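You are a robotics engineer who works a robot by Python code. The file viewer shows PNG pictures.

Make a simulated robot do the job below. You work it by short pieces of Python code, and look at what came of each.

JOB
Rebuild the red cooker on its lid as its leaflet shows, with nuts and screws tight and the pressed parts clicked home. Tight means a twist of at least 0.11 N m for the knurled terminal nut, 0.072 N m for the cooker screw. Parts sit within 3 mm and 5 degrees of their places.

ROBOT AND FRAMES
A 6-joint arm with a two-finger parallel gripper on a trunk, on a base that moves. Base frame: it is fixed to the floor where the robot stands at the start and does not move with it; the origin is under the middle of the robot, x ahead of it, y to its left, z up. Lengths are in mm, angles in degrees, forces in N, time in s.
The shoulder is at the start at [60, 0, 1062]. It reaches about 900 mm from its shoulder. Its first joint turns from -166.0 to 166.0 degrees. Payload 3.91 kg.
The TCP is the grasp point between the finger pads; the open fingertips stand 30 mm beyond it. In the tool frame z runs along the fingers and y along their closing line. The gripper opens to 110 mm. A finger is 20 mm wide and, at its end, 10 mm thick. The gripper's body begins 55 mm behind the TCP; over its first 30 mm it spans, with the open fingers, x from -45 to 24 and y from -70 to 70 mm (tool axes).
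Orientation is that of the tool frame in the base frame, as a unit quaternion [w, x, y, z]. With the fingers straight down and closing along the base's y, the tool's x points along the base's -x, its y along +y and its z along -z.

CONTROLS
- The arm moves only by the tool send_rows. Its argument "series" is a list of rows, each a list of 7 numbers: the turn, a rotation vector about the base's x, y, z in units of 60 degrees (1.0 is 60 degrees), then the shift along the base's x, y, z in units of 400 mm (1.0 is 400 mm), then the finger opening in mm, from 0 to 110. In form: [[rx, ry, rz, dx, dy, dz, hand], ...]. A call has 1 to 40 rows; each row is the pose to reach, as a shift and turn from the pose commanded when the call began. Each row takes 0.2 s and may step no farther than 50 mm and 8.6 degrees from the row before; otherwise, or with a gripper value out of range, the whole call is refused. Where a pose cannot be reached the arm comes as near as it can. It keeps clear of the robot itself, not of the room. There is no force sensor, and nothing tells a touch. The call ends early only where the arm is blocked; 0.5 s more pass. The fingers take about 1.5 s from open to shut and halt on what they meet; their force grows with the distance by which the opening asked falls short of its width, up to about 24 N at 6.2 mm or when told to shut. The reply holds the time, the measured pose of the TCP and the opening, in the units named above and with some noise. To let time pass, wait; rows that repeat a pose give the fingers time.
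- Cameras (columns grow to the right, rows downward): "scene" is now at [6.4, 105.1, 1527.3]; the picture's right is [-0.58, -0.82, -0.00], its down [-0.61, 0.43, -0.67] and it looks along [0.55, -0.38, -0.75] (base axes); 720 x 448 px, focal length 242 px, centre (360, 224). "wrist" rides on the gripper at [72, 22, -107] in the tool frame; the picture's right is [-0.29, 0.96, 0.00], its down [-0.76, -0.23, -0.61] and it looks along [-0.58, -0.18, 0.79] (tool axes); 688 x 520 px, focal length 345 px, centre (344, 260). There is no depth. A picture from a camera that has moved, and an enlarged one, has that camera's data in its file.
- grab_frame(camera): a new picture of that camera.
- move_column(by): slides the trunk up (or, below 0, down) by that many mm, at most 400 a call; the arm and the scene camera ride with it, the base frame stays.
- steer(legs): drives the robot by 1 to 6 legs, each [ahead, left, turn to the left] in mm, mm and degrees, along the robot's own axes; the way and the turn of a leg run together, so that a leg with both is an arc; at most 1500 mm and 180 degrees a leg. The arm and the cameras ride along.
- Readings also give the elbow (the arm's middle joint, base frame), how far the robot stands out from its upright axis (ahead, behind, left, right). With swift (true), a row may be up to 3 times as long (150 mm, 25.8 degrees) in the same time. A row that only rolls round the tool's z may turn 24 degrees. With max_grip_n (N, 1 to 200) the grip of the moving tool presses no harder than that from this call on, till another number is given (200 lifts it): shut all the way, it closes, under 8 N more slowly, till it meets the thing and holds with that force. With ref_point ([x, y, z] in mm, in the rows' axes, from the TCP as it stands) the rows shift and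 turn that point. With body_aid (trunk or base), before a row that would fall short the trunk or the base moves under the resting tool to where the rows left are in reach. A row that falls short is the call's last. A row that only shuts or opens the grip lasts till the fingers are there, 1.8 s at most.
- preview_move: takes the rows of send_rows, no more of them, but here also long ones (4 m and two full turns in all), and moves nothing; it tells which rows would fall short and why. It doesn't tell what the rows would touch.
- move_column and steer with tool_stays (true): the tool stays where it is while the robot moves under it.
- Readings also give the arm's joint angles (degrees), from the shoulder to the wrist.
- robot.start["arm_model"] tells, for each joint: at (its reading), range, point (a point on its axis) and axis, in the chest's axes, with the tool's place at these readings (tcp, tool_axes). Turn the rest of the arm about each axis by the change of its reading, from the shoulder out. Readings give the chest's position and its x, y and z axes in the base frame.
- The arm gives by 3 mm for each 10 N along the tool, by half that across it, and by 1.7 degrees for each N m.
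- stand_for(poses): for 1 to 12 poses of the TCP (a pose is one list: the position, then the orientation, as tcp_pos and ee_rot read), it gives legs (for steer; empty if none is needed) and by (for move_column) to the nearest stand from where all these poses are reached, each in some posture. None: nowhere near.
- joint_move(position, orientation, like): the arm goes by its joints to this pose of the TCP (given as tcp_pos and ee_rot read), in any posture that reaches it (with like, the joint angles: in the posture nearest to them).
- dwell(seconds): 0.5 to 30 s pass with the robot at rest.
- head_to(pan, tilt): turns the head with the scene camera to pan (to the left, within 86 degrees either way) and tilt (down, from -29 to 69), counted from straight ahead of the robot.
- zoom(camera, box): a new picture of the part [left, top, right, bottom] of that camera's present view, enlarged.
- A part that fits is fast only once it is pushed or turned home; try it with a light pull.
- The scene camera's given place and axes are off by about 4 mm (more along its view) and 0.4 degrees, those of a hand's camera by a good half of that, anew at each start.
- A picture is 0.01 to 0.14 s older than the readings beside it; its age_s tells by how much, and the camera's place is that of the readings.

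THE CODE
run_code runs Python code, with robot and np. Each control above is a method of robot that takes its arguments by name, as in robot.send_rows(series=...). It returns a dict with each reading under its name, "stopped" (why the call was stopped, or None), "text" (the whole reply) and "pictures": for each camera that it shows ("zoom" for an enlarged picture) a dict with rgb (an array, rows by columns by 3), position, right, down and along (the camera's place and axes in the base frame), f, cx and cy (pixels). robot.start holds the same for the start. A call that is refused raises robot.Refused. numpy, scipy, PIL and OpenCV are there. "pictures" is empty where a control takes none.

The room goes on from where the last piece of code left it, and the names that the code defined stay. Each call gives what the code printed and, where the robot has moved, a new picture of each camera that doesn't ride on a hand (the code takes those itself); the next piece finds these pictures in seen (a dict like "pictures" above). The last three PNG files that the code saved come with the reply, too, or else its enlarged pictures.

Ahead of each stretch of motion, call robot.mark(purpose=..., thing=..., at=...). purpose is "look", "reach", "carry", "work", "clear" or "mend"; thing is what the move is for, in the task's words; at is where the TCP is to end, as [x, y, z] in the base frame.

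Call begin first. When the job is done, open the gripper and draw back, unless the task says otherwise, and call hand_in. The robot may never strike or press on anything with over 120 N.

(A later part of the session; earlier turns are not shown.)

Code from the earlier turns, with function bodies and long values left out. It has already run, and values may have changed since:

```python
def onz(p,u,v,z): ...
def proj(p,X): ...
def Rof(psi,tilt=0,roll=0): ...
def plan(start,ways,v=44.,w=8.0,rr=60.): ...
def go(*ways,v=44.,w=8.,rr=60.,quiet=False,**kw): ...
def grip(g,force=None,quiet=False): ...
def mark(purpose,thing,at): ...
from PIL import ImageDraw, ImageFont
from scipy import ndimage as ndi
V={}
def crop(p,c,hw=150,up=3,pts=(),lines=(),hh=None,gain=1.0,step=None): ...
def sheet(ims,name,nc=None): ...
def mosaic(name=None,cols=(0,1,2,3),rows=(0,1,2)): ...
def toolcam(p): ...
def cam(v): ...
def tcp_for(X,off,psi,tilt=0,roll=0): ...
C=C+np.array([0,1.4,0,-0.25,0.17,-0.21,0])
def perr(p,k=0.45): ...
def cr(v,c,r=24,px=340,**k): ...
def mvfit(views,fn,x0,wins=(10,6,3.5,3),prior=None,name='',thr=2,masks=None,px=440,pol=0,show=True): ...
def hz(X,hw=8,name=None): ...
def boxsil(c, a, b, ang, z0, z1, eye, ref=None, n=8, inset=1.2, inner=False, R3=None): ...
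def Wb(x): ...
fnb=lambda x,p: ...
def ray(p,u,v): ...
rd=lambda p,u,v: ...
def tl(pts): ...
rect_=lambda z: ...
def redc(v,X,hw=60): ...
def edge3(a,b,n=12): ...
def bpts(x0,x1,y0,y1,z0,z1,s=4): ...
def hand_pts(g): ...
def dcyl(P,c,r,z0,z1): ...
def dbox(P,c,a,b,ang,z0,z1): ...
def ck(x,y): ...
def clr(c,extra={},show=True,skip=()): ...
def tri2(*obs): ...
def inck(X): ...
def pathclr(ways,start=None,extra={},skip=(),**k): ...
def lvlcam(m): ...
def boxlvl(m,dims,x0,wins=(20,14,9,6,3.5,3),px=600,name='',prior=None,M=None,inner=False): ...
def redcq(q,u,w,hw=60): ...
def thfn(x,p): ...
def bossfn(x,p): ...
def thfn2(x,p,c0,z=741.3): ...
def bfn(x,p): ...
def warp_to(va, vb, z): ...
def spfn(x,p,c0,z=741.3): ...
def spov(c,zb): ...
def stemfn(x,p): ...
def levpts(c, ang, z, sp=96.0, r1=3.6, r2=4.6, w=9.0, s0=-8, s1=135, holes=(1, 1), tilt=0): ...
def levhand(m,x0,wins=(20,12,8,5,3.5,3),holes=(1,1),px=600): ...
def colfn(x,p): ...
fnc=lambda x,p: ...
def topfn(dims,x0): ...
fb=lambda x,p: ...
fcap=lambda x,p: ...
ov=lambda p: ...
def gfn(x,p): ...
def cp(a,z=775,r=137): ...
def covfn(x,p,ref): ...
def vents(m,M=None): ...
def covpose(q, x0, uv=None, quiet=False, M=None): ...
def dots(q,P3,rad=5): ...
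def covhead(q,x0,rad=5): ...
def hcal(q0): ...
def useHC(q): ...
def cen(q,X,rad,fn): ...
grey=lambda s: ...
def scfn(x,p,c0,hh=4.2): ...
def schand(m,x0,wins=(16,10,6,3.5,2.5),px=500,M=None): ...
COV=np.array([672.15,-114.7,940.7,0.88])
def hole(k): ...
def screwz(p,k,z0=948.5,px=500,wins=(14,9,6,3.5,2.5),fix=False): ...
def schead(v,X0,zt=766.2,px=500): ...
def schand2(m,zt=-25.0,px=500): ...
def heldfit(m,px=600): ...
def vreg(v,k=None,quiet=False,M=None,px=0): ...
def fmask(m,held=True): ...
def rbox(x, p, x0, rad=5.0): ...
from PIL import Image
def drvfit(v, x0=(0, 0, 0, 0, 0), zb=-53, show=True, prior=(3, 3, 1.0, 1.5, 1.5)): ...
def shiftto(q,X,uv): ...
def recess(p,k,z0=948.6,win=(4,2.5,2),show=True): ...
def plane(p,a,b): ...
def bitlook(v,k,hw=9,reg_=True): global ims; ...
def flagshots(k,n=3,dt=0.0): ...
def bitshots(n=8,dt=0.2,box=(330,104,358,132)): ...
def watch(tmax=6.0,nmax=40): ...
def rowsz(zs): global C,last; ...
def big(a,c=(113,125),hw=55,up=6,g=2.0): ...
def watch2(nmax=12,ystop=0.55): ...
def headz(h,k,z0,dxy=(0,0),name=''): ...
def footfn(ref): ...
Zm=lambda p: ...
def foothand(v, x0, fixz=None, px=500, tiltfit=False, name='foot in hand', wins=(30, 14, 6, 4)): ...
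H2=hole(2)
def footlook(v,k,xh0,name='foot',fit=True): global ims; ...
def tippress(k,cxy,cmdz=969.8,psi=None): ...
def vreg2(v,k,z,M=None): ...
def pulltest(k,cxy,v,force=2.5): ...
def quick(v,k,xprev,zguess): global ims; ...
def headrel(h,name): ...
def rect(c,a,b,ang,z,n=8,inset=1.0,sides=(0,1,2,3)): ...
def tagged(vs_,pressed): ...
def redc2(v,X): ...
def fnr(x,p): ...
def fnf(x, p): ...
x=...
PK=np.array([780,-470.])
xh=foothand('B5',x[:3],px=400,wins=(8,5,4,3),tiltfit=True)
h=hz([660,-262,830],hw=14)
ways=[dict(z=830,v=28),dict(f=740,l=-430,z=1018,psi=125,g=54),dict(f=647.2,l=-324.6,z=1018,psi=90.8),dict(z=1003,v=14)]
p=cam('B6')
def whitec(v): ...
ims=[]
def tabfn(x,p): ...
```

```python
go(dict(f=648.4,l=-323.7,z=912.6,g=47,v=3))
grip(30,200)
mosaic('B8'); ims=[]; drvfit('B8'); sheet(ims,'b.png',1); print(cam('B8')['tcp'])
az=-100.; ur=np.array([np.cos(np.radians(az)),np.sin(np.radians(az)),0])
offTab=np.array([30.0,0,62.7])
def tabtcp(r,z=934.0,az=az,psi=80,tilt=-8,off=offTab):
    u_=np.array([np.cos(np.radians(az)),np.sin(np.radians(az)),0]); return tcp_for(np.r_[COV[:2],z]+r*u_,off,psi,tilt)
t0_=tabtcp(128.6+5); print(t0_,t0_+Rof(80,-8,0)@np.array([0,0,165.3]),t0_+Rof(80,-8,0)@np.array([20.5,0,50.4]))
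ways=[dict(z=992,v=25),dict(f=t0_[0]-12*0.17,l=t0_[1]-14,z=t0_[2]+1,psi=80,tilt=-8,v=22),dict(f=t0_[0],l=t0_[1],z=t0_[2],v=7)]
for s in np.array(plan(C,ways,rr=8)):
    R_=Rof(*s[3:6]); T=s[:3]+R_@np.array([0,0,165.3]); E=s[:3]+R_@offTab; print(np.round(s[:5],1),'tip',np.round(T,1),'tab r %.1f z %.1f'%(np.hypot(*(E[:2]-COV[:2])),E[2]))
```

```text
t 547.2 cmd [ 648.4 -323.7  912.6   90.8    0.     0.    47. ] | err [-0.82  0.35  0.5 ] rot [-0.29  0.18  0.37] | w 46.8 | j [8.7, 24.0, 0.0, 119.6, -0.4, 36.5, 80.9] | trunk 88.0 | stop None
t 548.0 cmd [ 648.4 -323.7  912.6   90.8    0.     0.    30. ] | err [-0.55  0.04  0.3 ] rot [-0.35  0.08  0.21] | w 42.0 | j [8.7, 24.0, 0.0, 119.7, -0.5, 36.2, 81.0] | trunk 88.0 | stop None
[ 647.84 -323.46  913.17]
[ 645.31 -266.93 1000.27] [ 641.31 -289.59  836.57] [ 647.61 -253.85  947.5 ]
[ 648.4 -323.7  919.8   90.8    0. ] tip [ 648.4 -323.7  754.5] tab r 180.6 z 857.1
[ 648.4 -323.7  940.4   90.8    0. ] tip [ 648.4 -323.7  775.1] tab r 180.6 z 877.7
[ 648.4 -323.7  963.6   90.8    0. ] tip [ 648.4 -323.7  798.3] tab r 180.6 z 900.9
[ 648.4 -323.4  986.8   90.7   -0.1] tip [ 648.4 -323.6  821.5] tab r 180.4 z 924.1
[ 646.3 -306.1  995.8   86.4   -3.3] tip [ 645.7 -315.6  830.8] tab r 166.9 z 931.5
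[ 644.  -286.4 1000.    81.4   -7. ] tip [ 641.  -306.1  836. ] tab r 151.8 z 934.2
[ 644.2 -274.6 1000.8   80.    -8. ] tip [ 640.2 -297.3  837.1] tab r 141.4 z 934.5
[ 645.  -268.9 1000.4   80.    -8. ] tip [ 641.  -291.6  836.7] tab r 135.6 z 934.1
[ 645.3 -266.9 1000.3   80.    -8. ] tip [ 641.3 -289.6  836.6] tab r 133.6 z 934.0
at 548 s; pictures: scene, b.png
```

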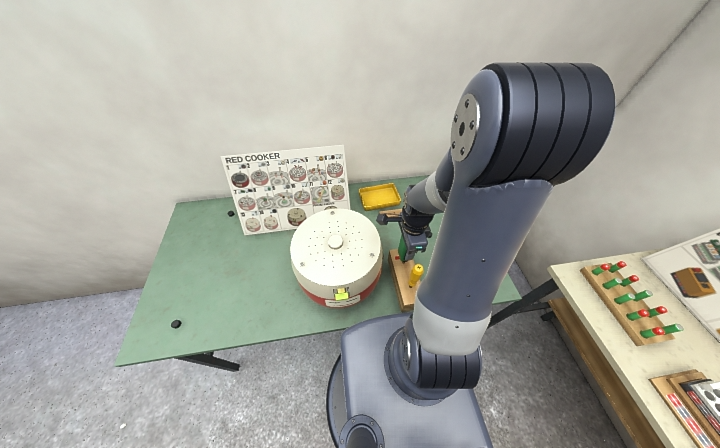

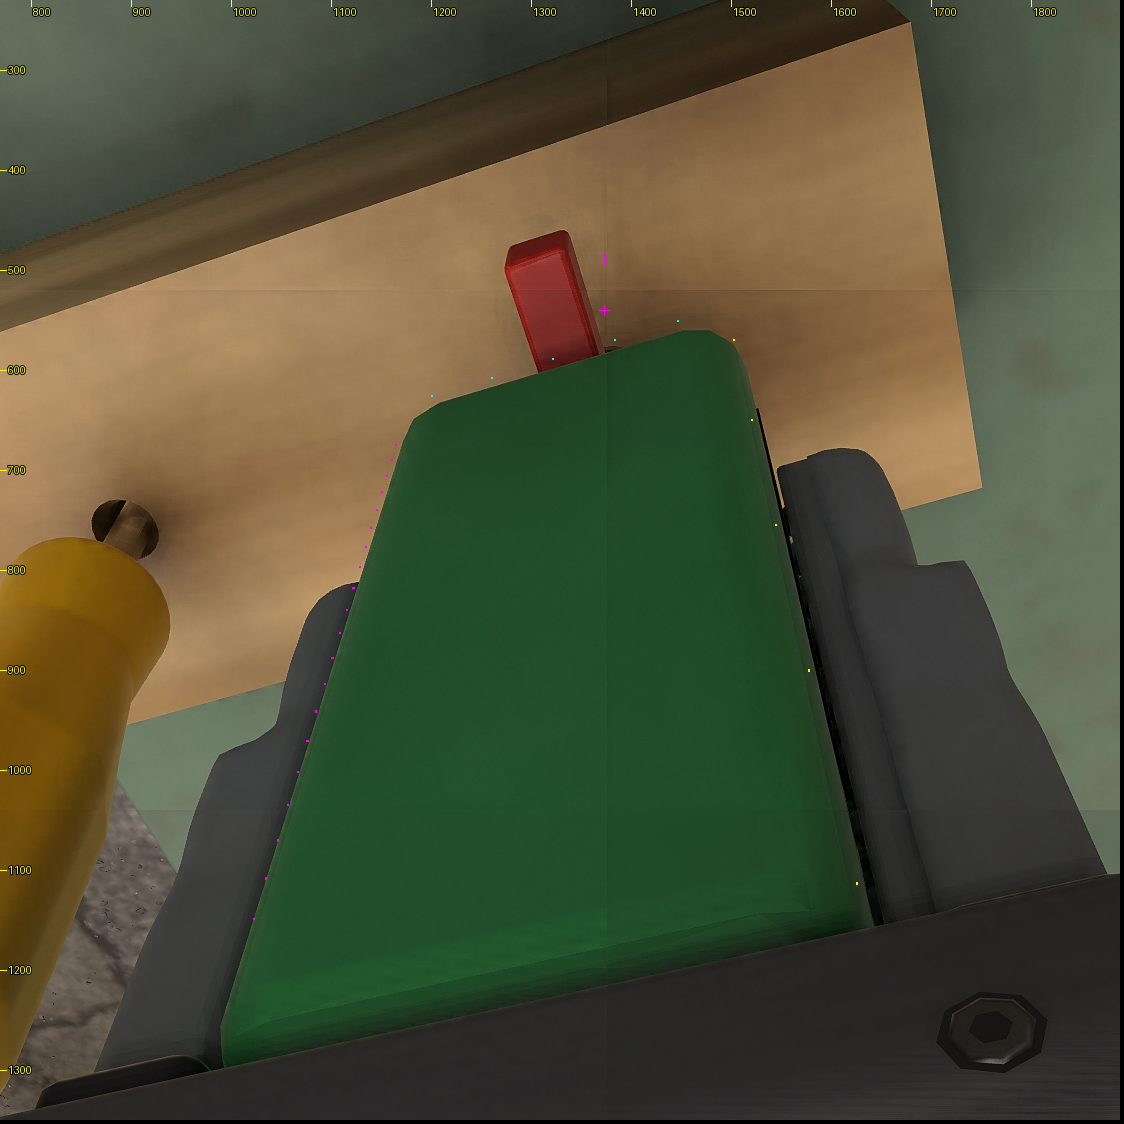

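```python
mark('mend','electric screwdriver',t0_)
ways[0]=dict(l=-324.0,f=648.0,z=994,v=25)
go(*ways,rr=8)
def tablook(v):
    global ims
    mosaic(v,cols=(1,2),rows=(0,1)); m=V[v]; p=cam(v); T=C[:3]+Rof(*C[3:6])@np.array([10,0,62.7])
    h=hz(T,hw=16); V[v]['head']=h
    ims=[crop(toolcam(m),np.array([1350,480.]),hw=200,up=1.6,step=50,gain=1.1),crop(h,np.array([360,224.]),hw=220,up=640/440,step=50,gain=1.2)]; sheet(ims,'a.png',2)
    a=m['rgb'][300:700,1150:1550].astype(float); k=(a[...,0]>1.7*a[...,1])&(a[...,0]>50); lab,n=ndi.label(k)
    if n:
        j=1+np.argmax(ndi.sum(k,lab,range(1,n+1))); yy,xx=np.nonzero(lab==j); print('tab top row',yy.min()+300,'left',xx.min()+1150,'area',len(yy))
    print('tcp-cmd',np.round(p['tcp']-C[:3],2))
tablook('B9')
```

```text
t 550.1 cmd [ 645.31 -266.93 1000.27   80.     -8.      0.     30.  ] | err [ 0.55 -1.06 -1.37] rot [-0.27 -0.06  0.14] | w 42.0 | j [-7.4, 11.5, 0.0, 114.5, -9.3, 56.7, 113.0] | trunk 88.0 | stop None
tab top row 463 left 1273 area 8960
tcp-cmd [-0.21 -0.58 -0.62]
at 550 s; pictures: scene, a.png
```

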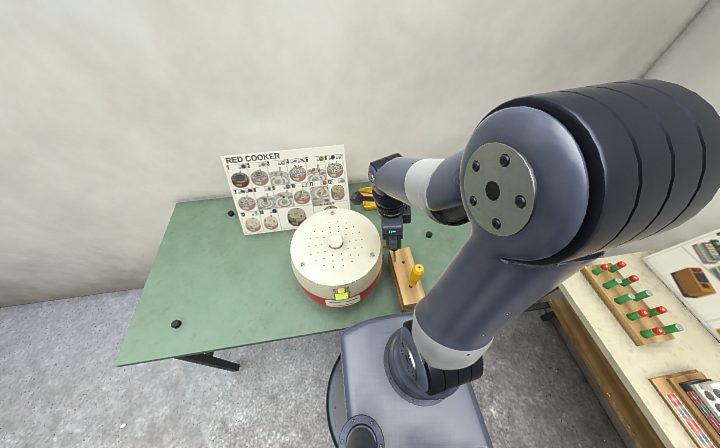

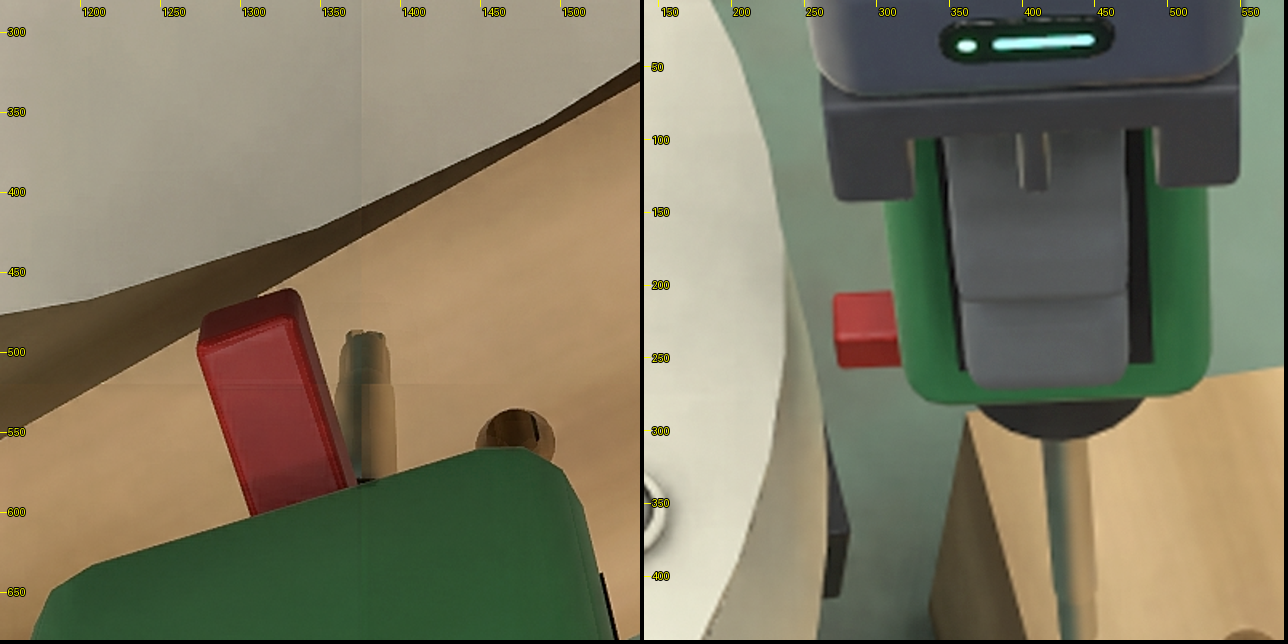

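```python
t1_=tabtcp(133.6-8); mark('mend','electric screwdriver',t1_)
go(dict(f=t1_[0],l=t1_[1],z=t1_[2],v=2))
tablook('B10')
```

```text
t 551.6 cmd [ 646.7  -259.05 1000.27   80.     -8.      0.     30.  ] | err [ 1.12 -1.55 -0.07] rot [-0.55  0.15  0.13] | w 42.0 | j [-9.1, 12.1, 0.0, 113.8, -9.5, 57.3, 114.7] | trunk 88.0 | stop None
tab top row 492 left 1277 area 6547
tcp-cmd [ 0.05 -0.64 -0.56]
at 552 s; pictures: scene, a.png
```

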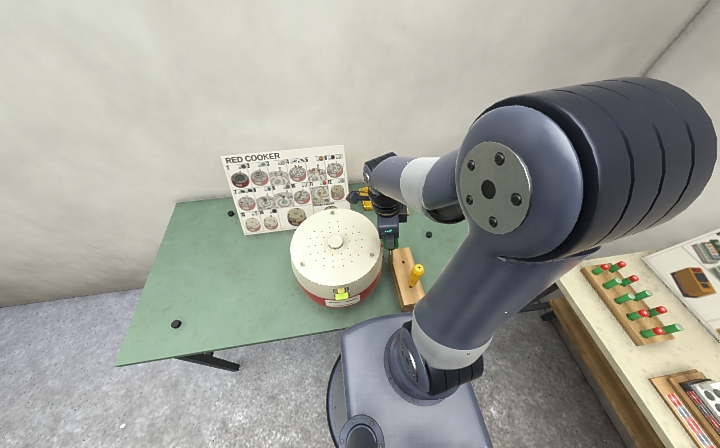

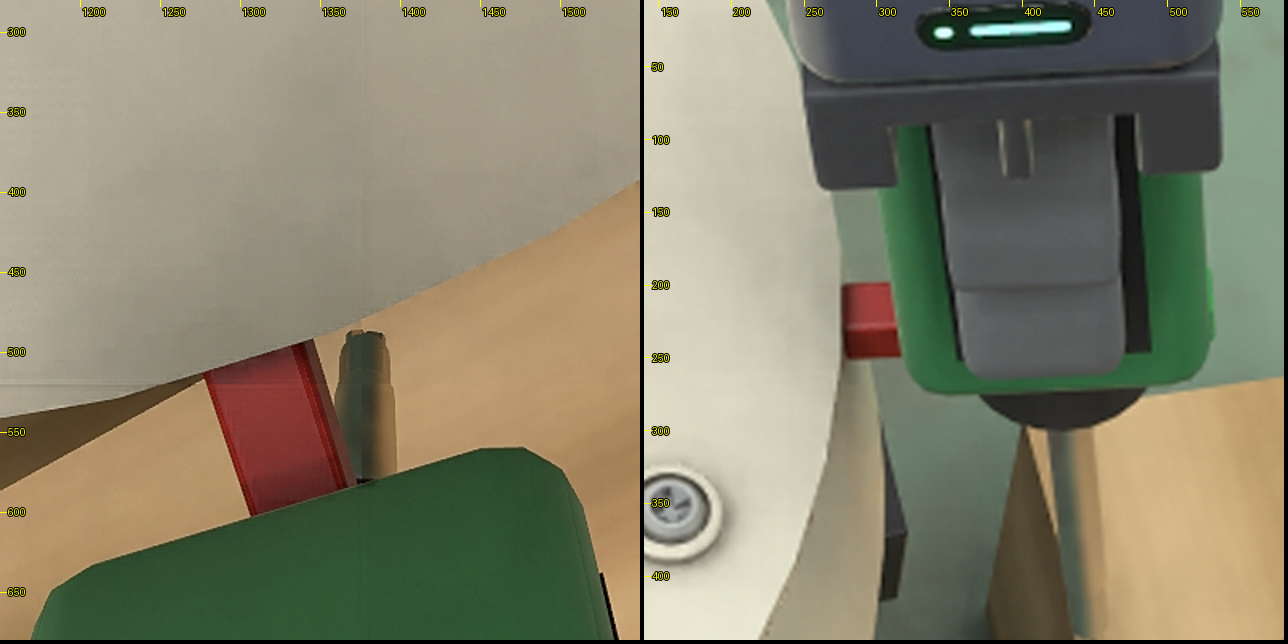

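```python
t1_=tabtcp(133.6-15)
go(dict(f=t1_[0],l=t1_[1],z=t1_[2],v=2))
tablook('B11')
```

```text
t 552.9 cmd [ 647.91 -252.16 1000.27   80.     -8.      0.     30.  ] | err [ 1.05 -0.11 -0.67] rot [-0.18 -0.12  0.14] | w 42.0 | j [-10.2, 12.3, 0.0, 113.5, -9.1, 57.3, 115.6] | trunk 88.0 | stop None
tab top row 563 left 1300 area 1466
tcp-cmd [-0.1   0.03 -0.29]
at 553 s; pictures: scene, a.png
```

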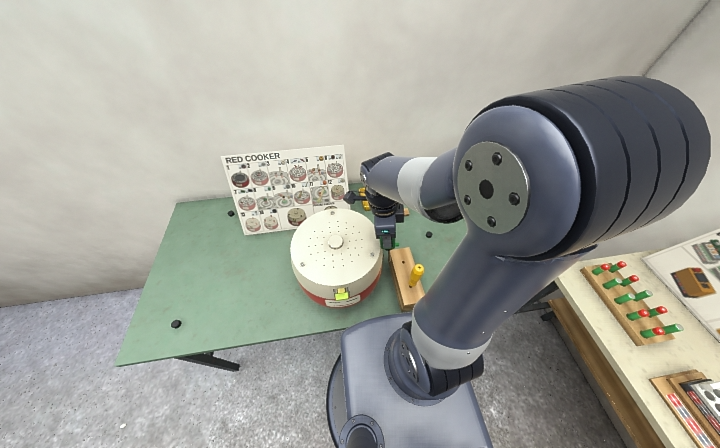

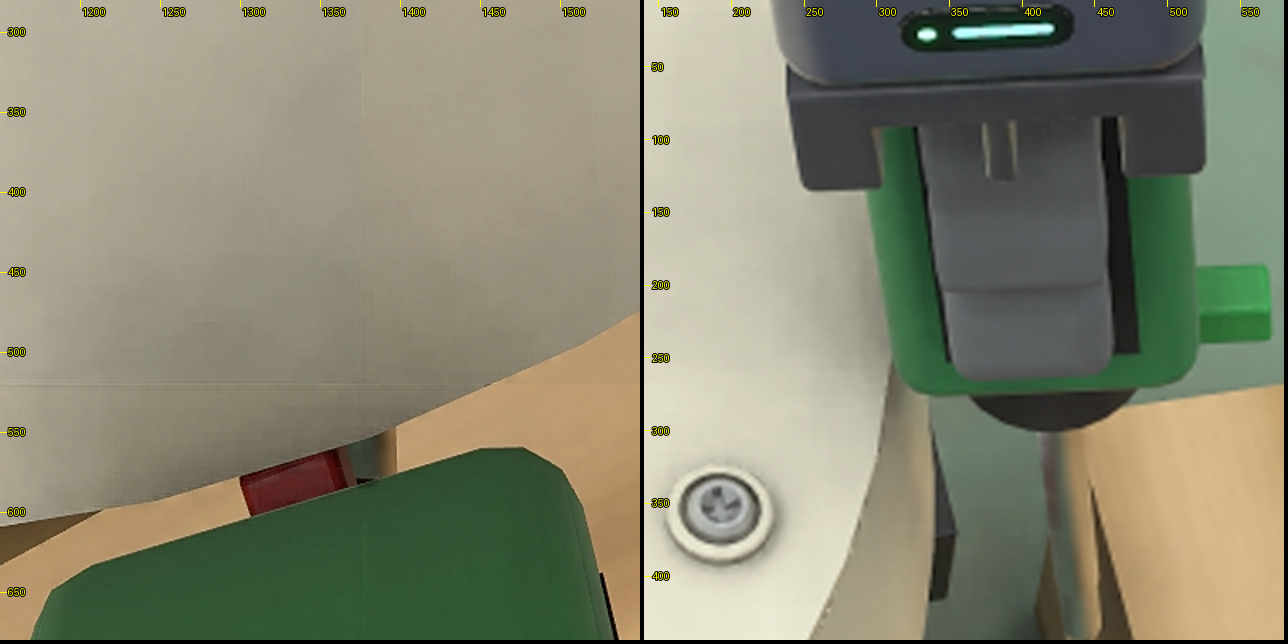

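```python
offT=np.array([-2.2,0.2,165.3])
tg=tcp_for([H2[0]+0.2,H2[1],953.5],offT,90.8); print(tg)
t2_=tabtcp(133.6-9)
ways=[dict(f=t2_[0],l=t2_[1],z=1012,v=12),dict(f=t2_[0],l=t2_[1]-2,z=1128,psi=88,tilt=-2),dict(f=tg[0],l=tg[1],z=1132,psi=90.8,tilt=0,v=24),dict(z=tg[2],v=10)]
for s in np.array(plan(C,ways,rr=14)):
    R_=Rof(*s[3:6]); T=s[:3]+R_@offT; print(np.round(s[:5],1),'tip',np.round(T,1),'r %.1f'%np.hypot(*(T[:2]-COV[:2])))
```

```text
[ 618.66 -208.47 1118.8 ]
[ 647.6 -253.7 1003.4   80.    -8. ] tip [ 643.5 -278.6  840. ] r 166.4
[ 646.9 -258.  1019.2   80.5   -7.6] tip [ 643.1 -281.8  855.7] r 169.6
[ 646.9 -258.9 1059.9   83.3   -5.5] tip [ 645.  -276.9  895.6] r 164.5
[ 646.9 -259.6 1101.2   86.2   -3.4] tip [ 646.3 -271.6  936.3] r 159.0
[ 640.8 -249.1 1128.8   88.6   -1.6] tip [ 640.9 -255.8  963.6] r 144.5
[ 630.1 -229.3 1130.4   89.7   -0.8] tip [ 630.2 -233.8  965.1] r 126.3
[ 620.2 -211.4 1130.    90.6   -0.1] tip [ 620.5 -213.9  964.7] r 111.8
[ 618.7 -208.5 1121.7   90.8    0. ] tip [ 618.9 -210.7  956.4] r 109.8
[ 618.7 -208.5 1118.8   90.8    0. ] tip [ 618.9 -210.7  953.5] r 109.8
at 553 s; pictures: none, as the robot has not moved
```

```python
mark('mend','cooker screw',tg)
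go(*ways,rr=14)
pB12,hB12=bitlook('B12',2)
h=hz(C[:3]-[0,0,62],hw=18); Image.fromarray(h['rgb']).save('b.png')
```

```text
t 555.2 cmd [ 618.66 -208.47 1118.8    90.8     0.      0.     30.  ] | err [-0.94  0.32 -0.5 ] rot [-0.14  0.22  0.21] | w 42.0 | j [-14.9, -3.1, 0.0, 105.3, 0.0, 77.9, 104.2] | trunk 88.0 | stop None
B12 tcp [ 617.05 -208.68 1117.9 ] true-cmd [-1.61 -0.21 -0.9 ] rot [0.1  0.11 0.42] vents 13 collar 0 0.00 rim 67 0.49
tip [ 616.97 -210.59  952.6 ] vs hole [-1.72  0.08 11.9 ]
at 555 s; pictures: scene, a.png, b.png
```

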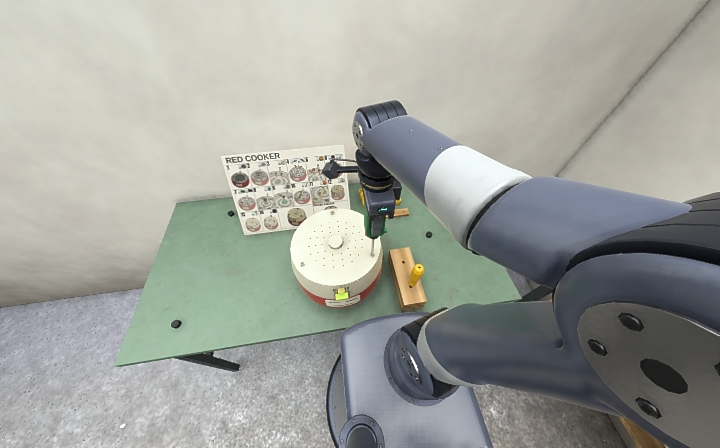

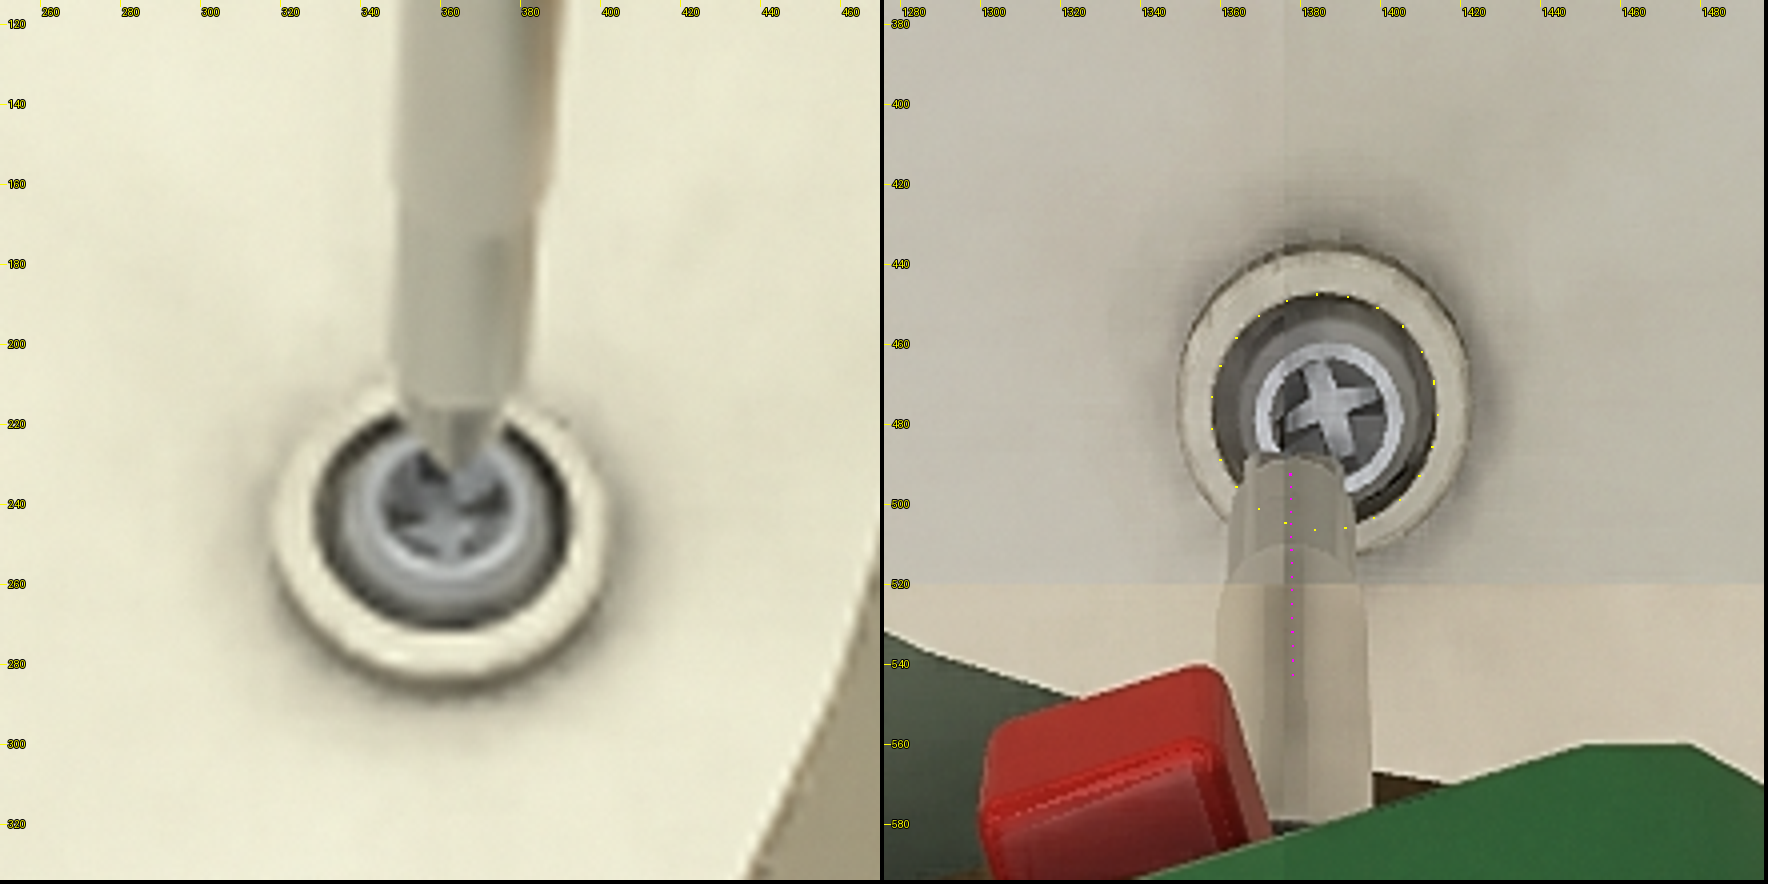

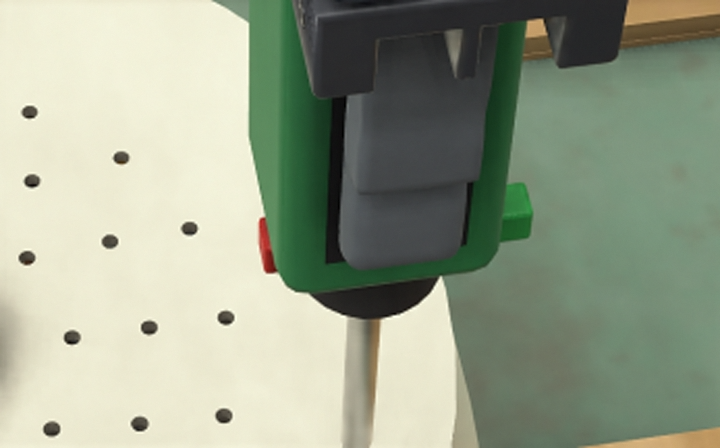

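```python
S2_=np.array([618.87,-210.75,944.7])
tgt=S2_+[0,0,1.8]-pB12['R']@offT-perr(pB12,0.55); print(tgt)
go(dict(f=tgt[0],l=tgt[1],z=tgt[2],v=4))
pB13,hB13=bitlook('B13',2)
now,lgn=watch2(1); print(np.round(lgn,2))
```

```text
[ 619.97 -208.73 1112.21]
t 556.0 cmd [ 619.97 -208.73 1112.21   90.8     0.      0.     30.  ] | err [-0.99  0.32  0.99] rot [-0.14  0.22  0.21] | w 42.0 | j [-14.7, -2.7, 0.0, 106.0, 0.0, 76.8, 104.0] | trunk 88.0 | stop None
B13 tcp [ 618.16 -209.15 1112.09] true-cmd [-1.81 -0.42 -0.12] rot [0.11 0.05 0.41] vents 12 collar 0 0.00 rim 66 0.44
tip [ 618.26 -211.04  946.79] vs hole [-0.43 -0.38  6.09]
[[ 0.   -0.05  0.19  0.37 -3.   -0.4  -0.98  0.04]]
at 556 s; pictures: scene, a.png
```

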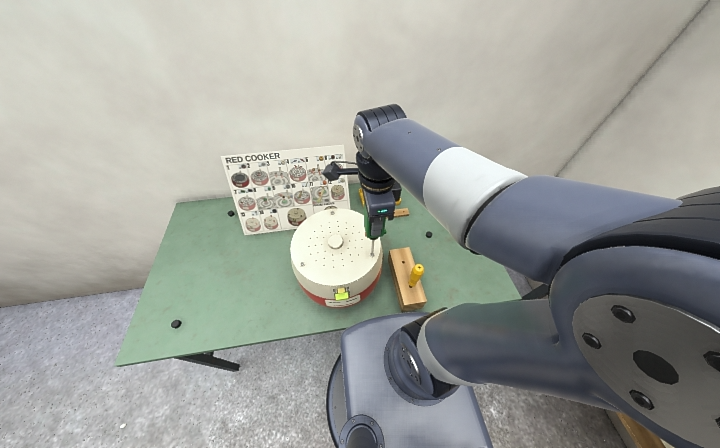

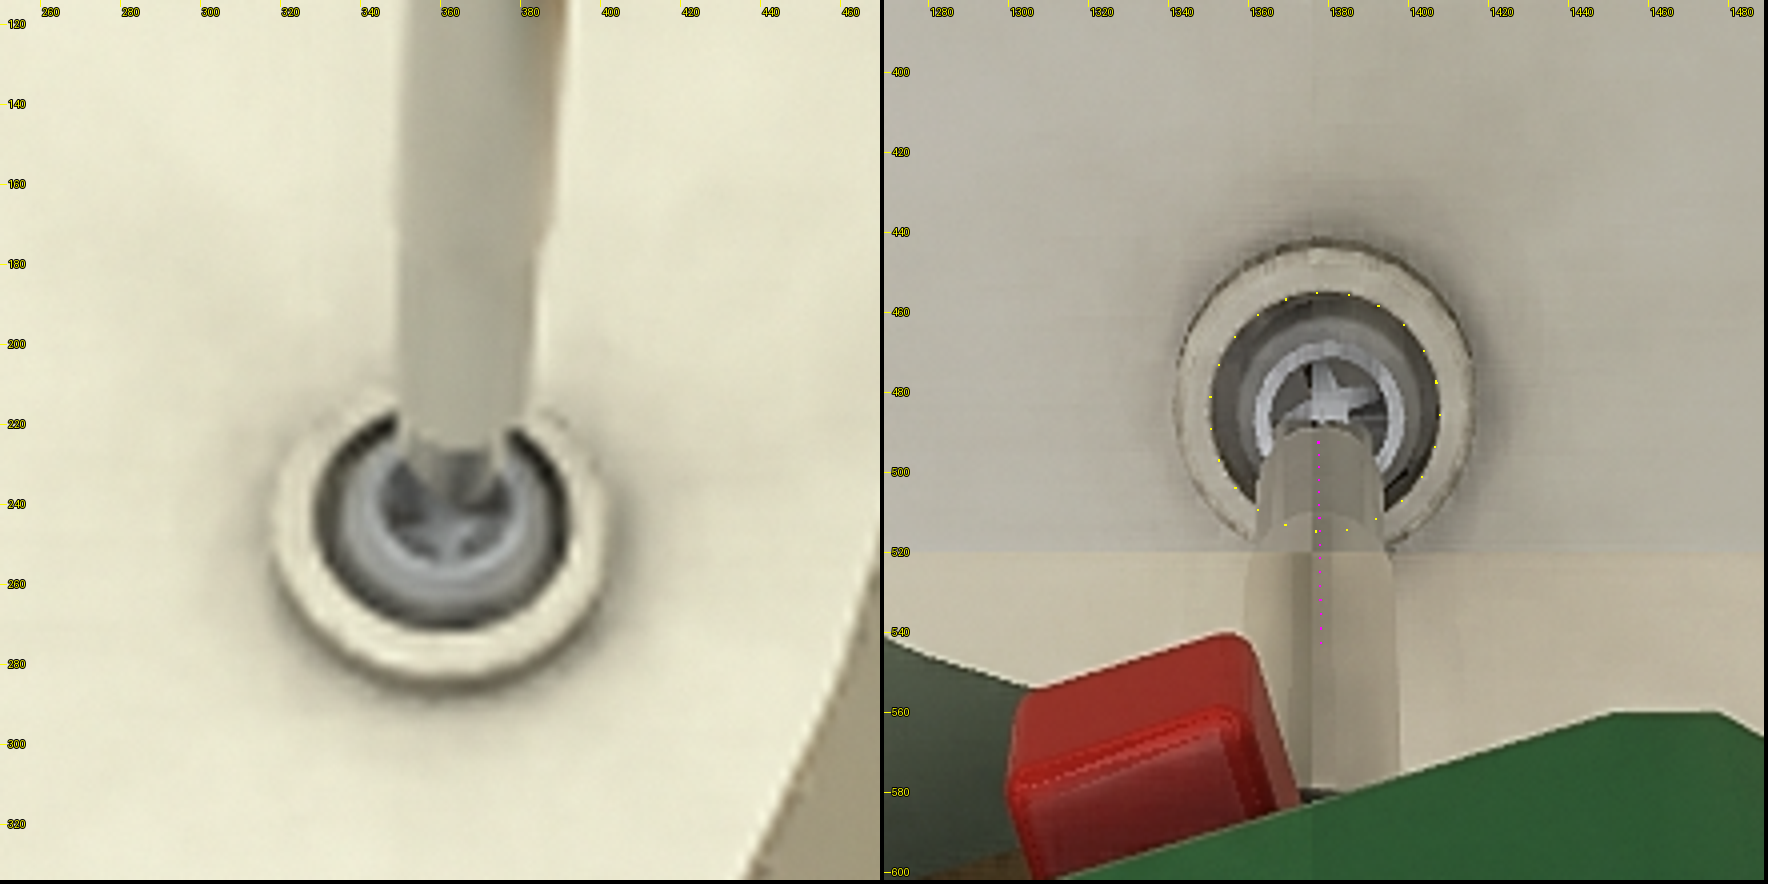

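```python
def unscrew(f,l,base,zc=1103.3,first=8):
    go(dict(f=f,l=l,z=1108,v=3),dict(z=zc,v=2.5),rr=0.3)
    fa,la=watch2(first,base+0.3); print(np.round(la[:,[0,3,6]],2).T)
    if la[:,3].max()>base+0.3:
        go(dict(z=1112,v=8)); print('TIGHTENS - stopped'); return fa,[]
    go(dict(z=zc+4.0,v=0.28))
    fb,lb=watch2(12,9); print(np.round(lb[:,[0,3,6]],2).T)
    go(dict(z=1111,v=4))
    return fa,fb
fa,fb=unscrew(620.3,-208.55,0.37)
sheet([big(a,hw=52,up=3) for a in (fa+fb)],'b.png',7)
pB14,hB14=bitlook('B14',2)
```

```text
t 557.3 cmd [ 620.3  -208.55 1103.3    90.8     0.      0.     30.  ] | err [-1.28  0.95  5.8 ] rot [-0.04  0.16 -0.3 ] | w 42.2 | j [-14.7, -2.0, 0.0, 106.4, 0.0, 75.9, 104.5] | trunk 88.0 | stop None
[[ 0.    1.    2.    3.    4.    5.    6.    7.  ]
 [-0.53 -0.16  0.19  0.28  0.2   0.07 -0.24 -0.35]
 [ 3.31  4.26  3.35  2.87  4.03  4.03  4.14  3.06]]
t 561.7 cmd [ 620.3  -208.55 1107.3    90.8     0.      0.     30.  ] | err [-0.3   1.45 -1.1 ] rot [-0.12  0.47 -0.04] | w 42.0 | j [-14.6, -1.8, 0.0, 106.3, 0.1, 75.9, 104.1] | trunk 88.0 | stop None
[[ 0.    1.    2.    3.    4.    5.    6.    7.    8.    9.   10.   11.  ]
 [ 0.11  0.11  0.11  0.11  0.11  0.11  0.11  0.11  0.11  0.11  0.11  0.11]
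 [-3.38 -3.38 -3.38 -3.38 -3.38 -3.38 -3.38 -3.38 -3.38 -3.38 -3.38 -3.38]]
t 562.5 cmd [ 620.3  -208.55 1111.     90.8     0.      0.     30.  ] | err [-0.56 -0.7  -0.1 ] rot [-0.06 -0.1   0.21] | w 42.0 | j [-14.6, -2.4, 0.0, 106.0, -0.1, 76.4, 103.9] | trunk 88.0 | stop None
B14 tcp [ 619.65 -209.4  1110.27] true-cmd [-0.65 -0.85 -0.73] rot [0.12 0.04 0.41] vents 13 collar 0 0.00 rim 66 0.46
tip [ 619.79 -211.25  944.97] vs hole [ 1.1  -0.59  4.27]
at 563 s; pictures: scene, a.png
```

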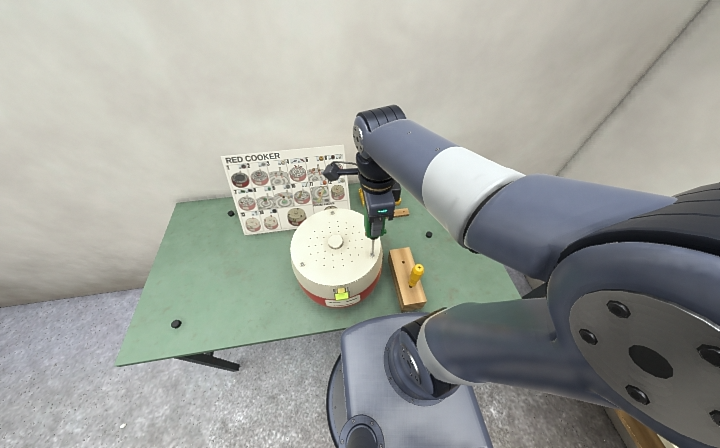

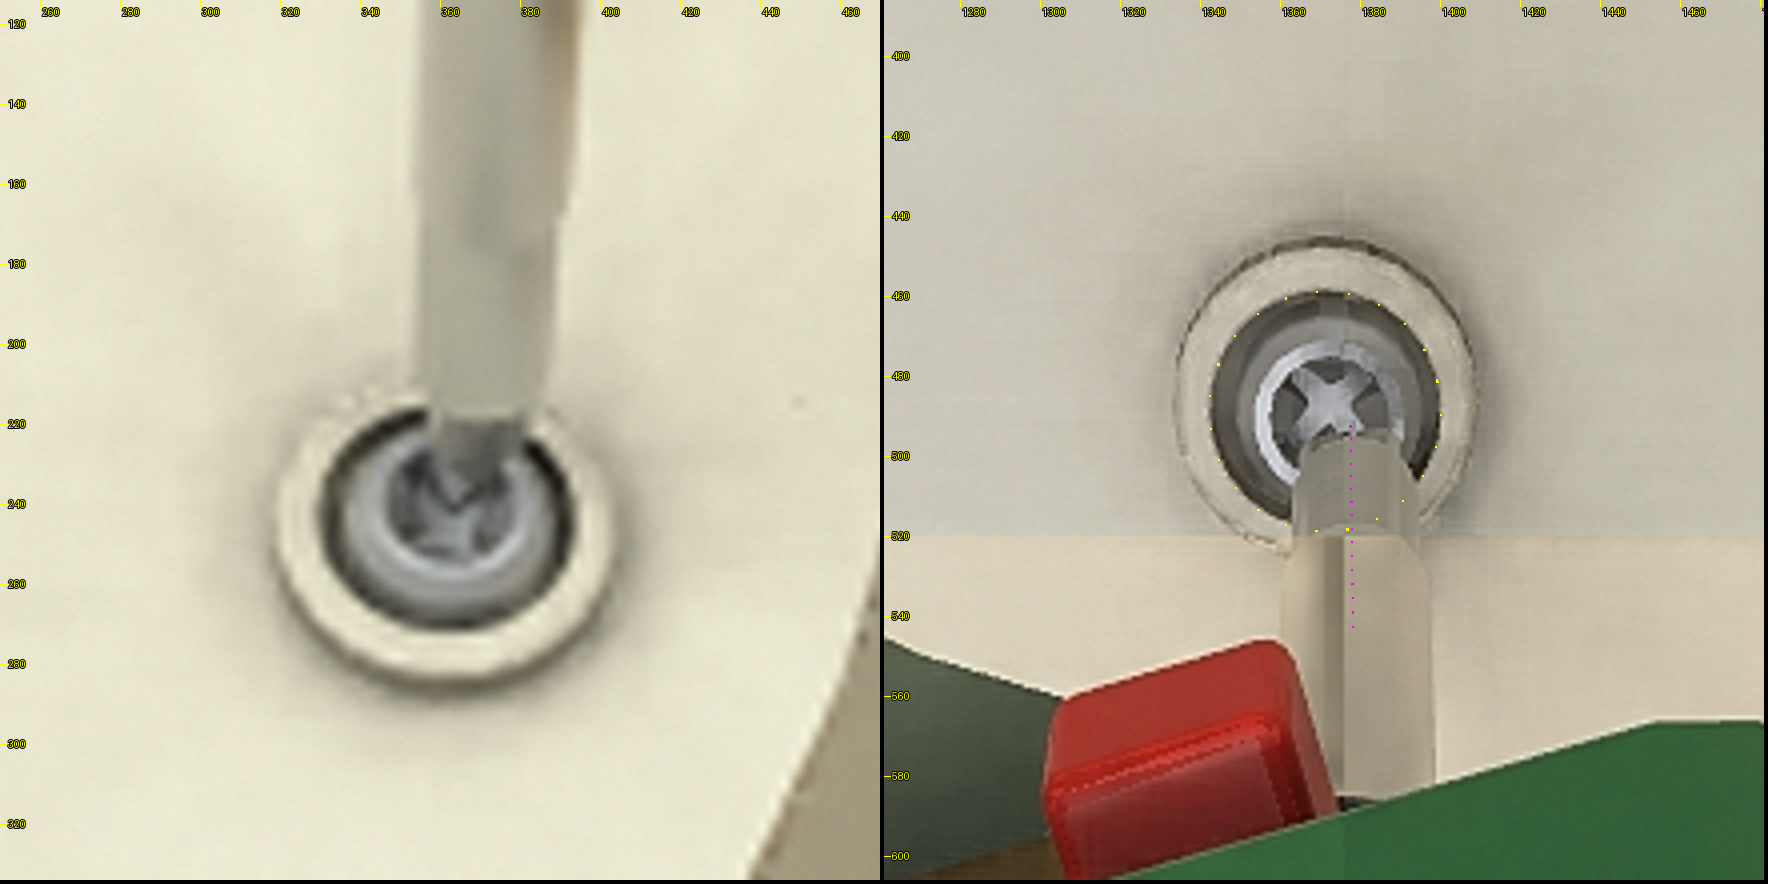

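```python
sheet([big(a,hw=52,up=3) for a in (fa+fb[:2])],'c.png',5)
```

```text
at 563 s; pictures: c.png
```

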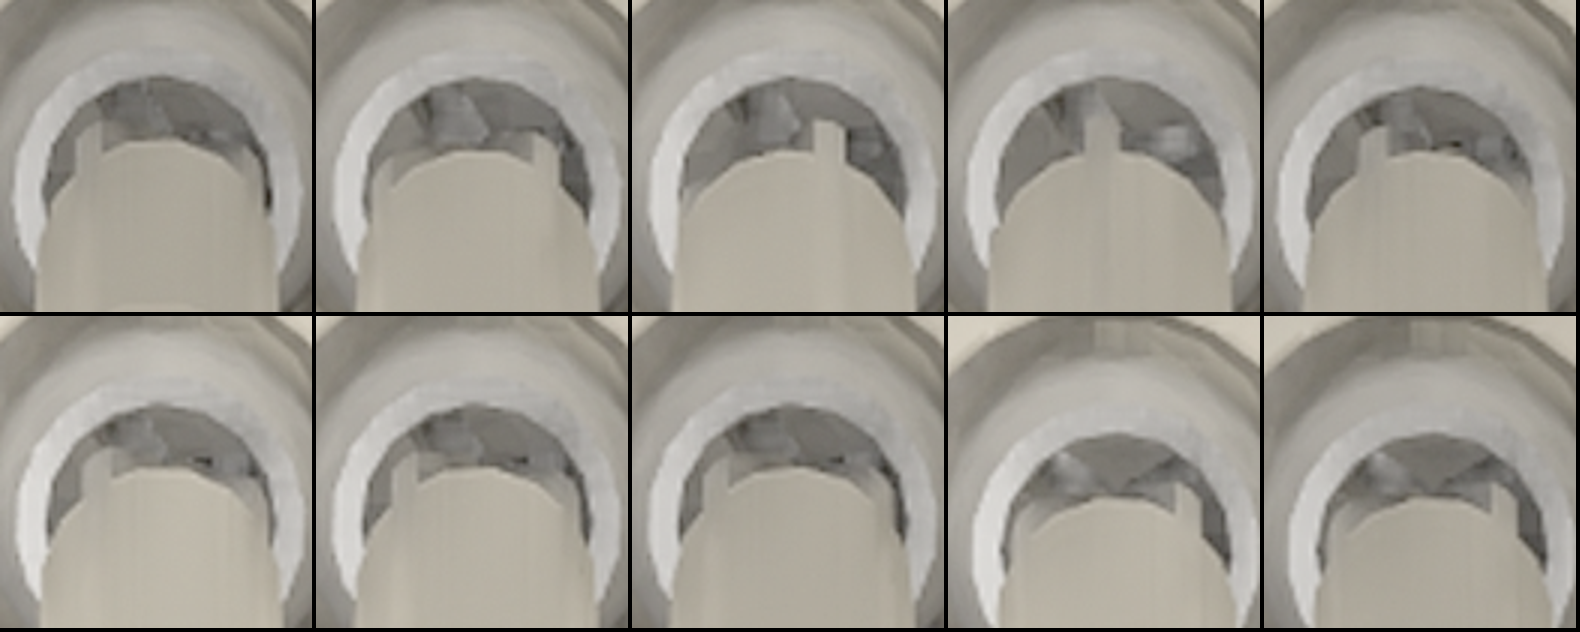

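```python
def watch3(base,nmax=22,need=6):
    out=[]; ys=[]
    for i in range(nmax):
        f_,l_=watch2(1,9); out+=f_; ys.append(l_[0,3])
        if len(ys)>=need and np.all(np.abs(np.array(ys[-need:])-base)<0.17): return out,np.array(ys),True
    return out,np.array(ys),False
def unscrew(f,l,base,zseat=1106.4):
    go(dict(f=f,l=l,z=zseat+2.2,v=3),dict(z=zseat-6.8,v=3),rr=0.3)
    fa,ys,ok=watch3(base); print(np.round(ys,2),ok)
    if not ok:
        go(dict(z=zseat+5,v=6)); print('still stuck'); return fa,[]
    go(dict(z=zseat+1.0,v=0.45))
    fb,lb=watch2(10,9); print(np.round(lb[:,[3,6]],2).T)
    go(dict(z=zseat+10,v=5))
    return fa,fb
offT=np.array([-3.0,0.3,164.7])
fa,fb=unscrew(619.4,-207.9,0.35)
sheet([big(a,hw=52,up=3) for a in (fa[-10:]+fb)],'c.png',7)
pB15,hB15=bitlook('B15',2)
```

```text
t 563.9 cmd [ 619.4 -207.9 1099.6   90.8    0.     0.    30. ] | err [0.24 0.84 8.3 ] rot [ 0.   0.  -0.3] | w 42.0 | j [-14.7, -2.1, 0.0, 106.5, 0.1, 75.6, 104.5] | trunk 88.0 | stop None
[ 0.16  0.24  0.17 -0.17 -0.48 -0.37  0.05  0.34  0.26 -0.   -0.44 -0.43 -0.37 -0.37 -0.37 -0.37 -0.37 -0.37 -0.37 -0.37 -0.37 -0.37] False
t 566.5 cmd [ 619.4 -207.9 1111.4   90.8    0.     0.    30. ] | err [2.43 1.4  5.4 ] rot [-0.14  0.22 -0.46] | w 41.9 | j [-14.8, -2.5, 0.0, 104.9, 0.0, 77.8, 104.8] | trunk 88.0 | stop None
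still stuck
B15 tcp [ 620.56 -207.74 1117.37] true-cmd [1.16 0.16 5.97] rot [ 0.15  0.19 -0.2 ] vents 13 collar 0 0.00 rim 67 0.47
tip [ 620.36 -210.31  952.66] vs hole [ 1.67  0.35 11.96]
at 567 s; pictures: scene, a.png
```

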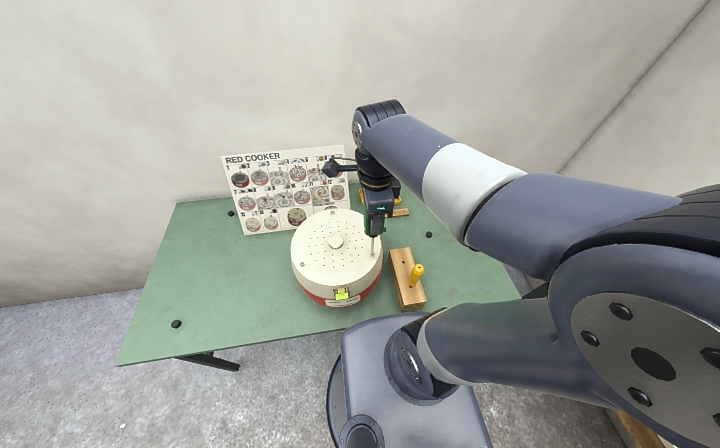

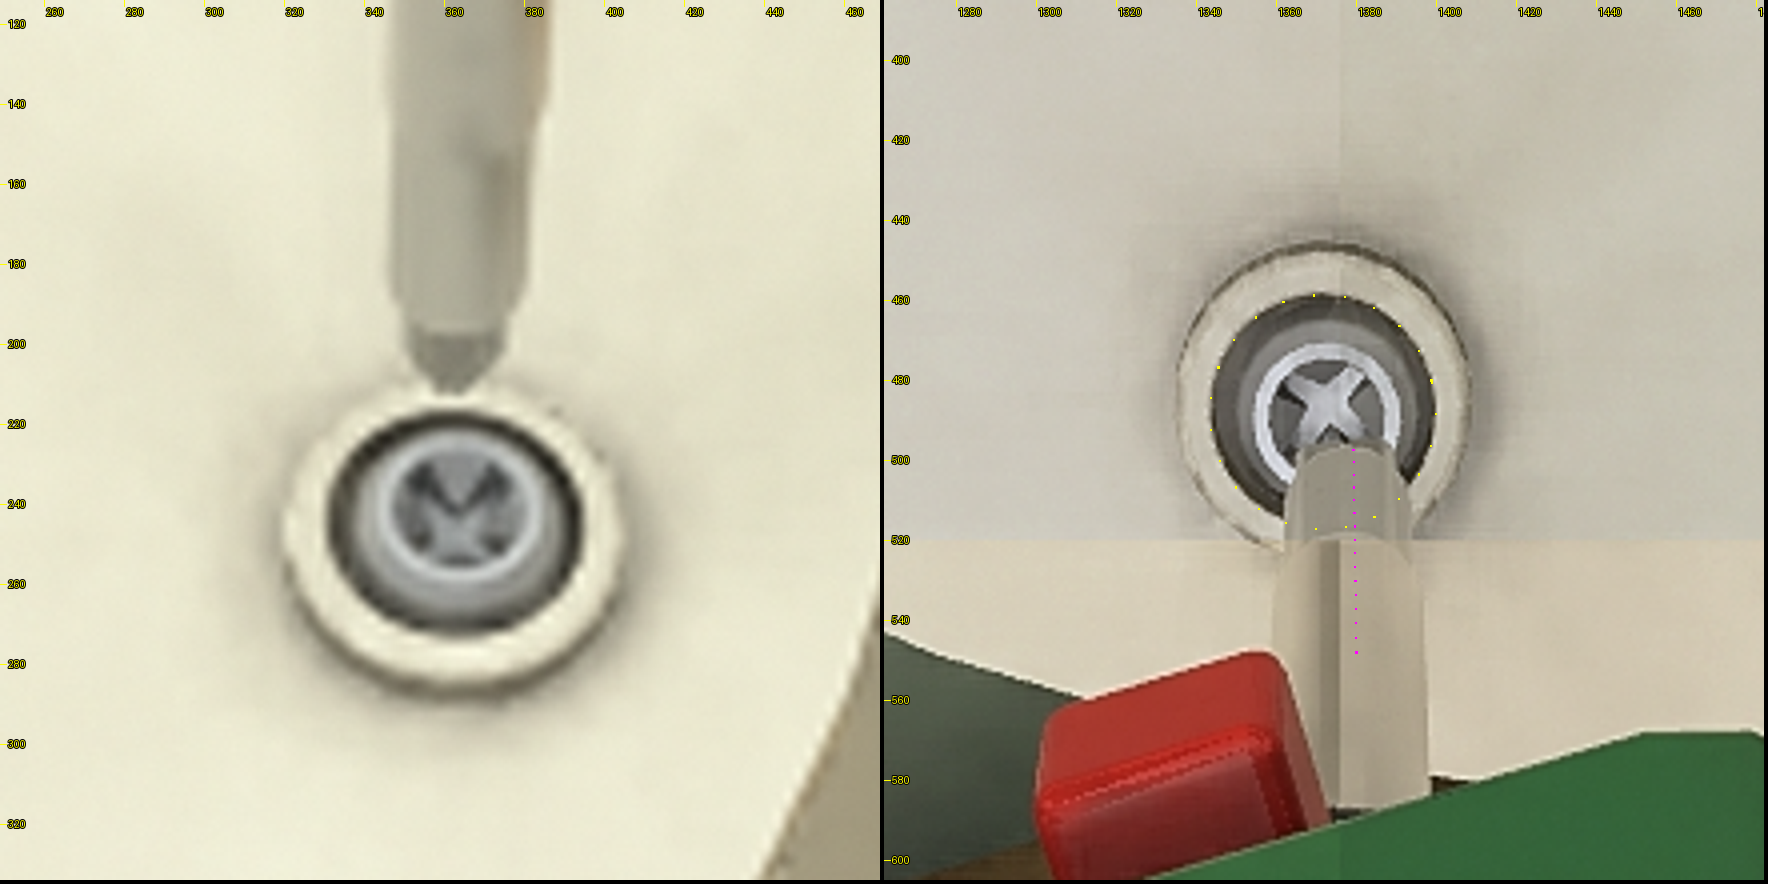

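```python
print(last['text'])
sheet([big(a,hw=52,up=3) for a in fa[:14]],'c.png',7)
now,lgn=watch2(1); print(np.round(lgn,2))
```

```text
time: 566.5
tcp_pos: [460.3, -466.3, 1116.8]
ee_rot: [-0.001, 0.851, 0.525, -0.002]
gripper_width: 41.9
joint angles: [-14.8, -2.5, 0.0, 104.9, 0.0, 77.8, 104.8]
elbow: [143.7, -400.0, 1425.6]
joints allow a turn about the tool's z of: [60.0, -270.0]
trunk travel left (down, up): [-502.0, 88.0]
robot x, y, heading: [136.4, -386.6, -26.5]
stands out: [383.0, 296.0, 296.0, 296.0]
chest position: [136.3, -383.9, 1062.2]
chest axes: [[0.8934, -0.4494, -0.0001], [0.4494, 0.8934, -0.0005], [0.0003, 0.0004, 1.0]]
head pan, tilt: [-8.1, 54.0]
[[ 0.   -0.02  0.38 -0.28 -0.09  0.3   5.06  0.04]]
at 567 s; pictures: none, as the robot has not moved
```

```python
sheet([big(a,hw=52,up=3) for a in fa[:17]+fa[-1:]],'c.png',6)
ims=[]; drvfit('B15'); sheet(ims,'b.png',1)
```

```text
at 567 s; pictures: c.png, b.png
```

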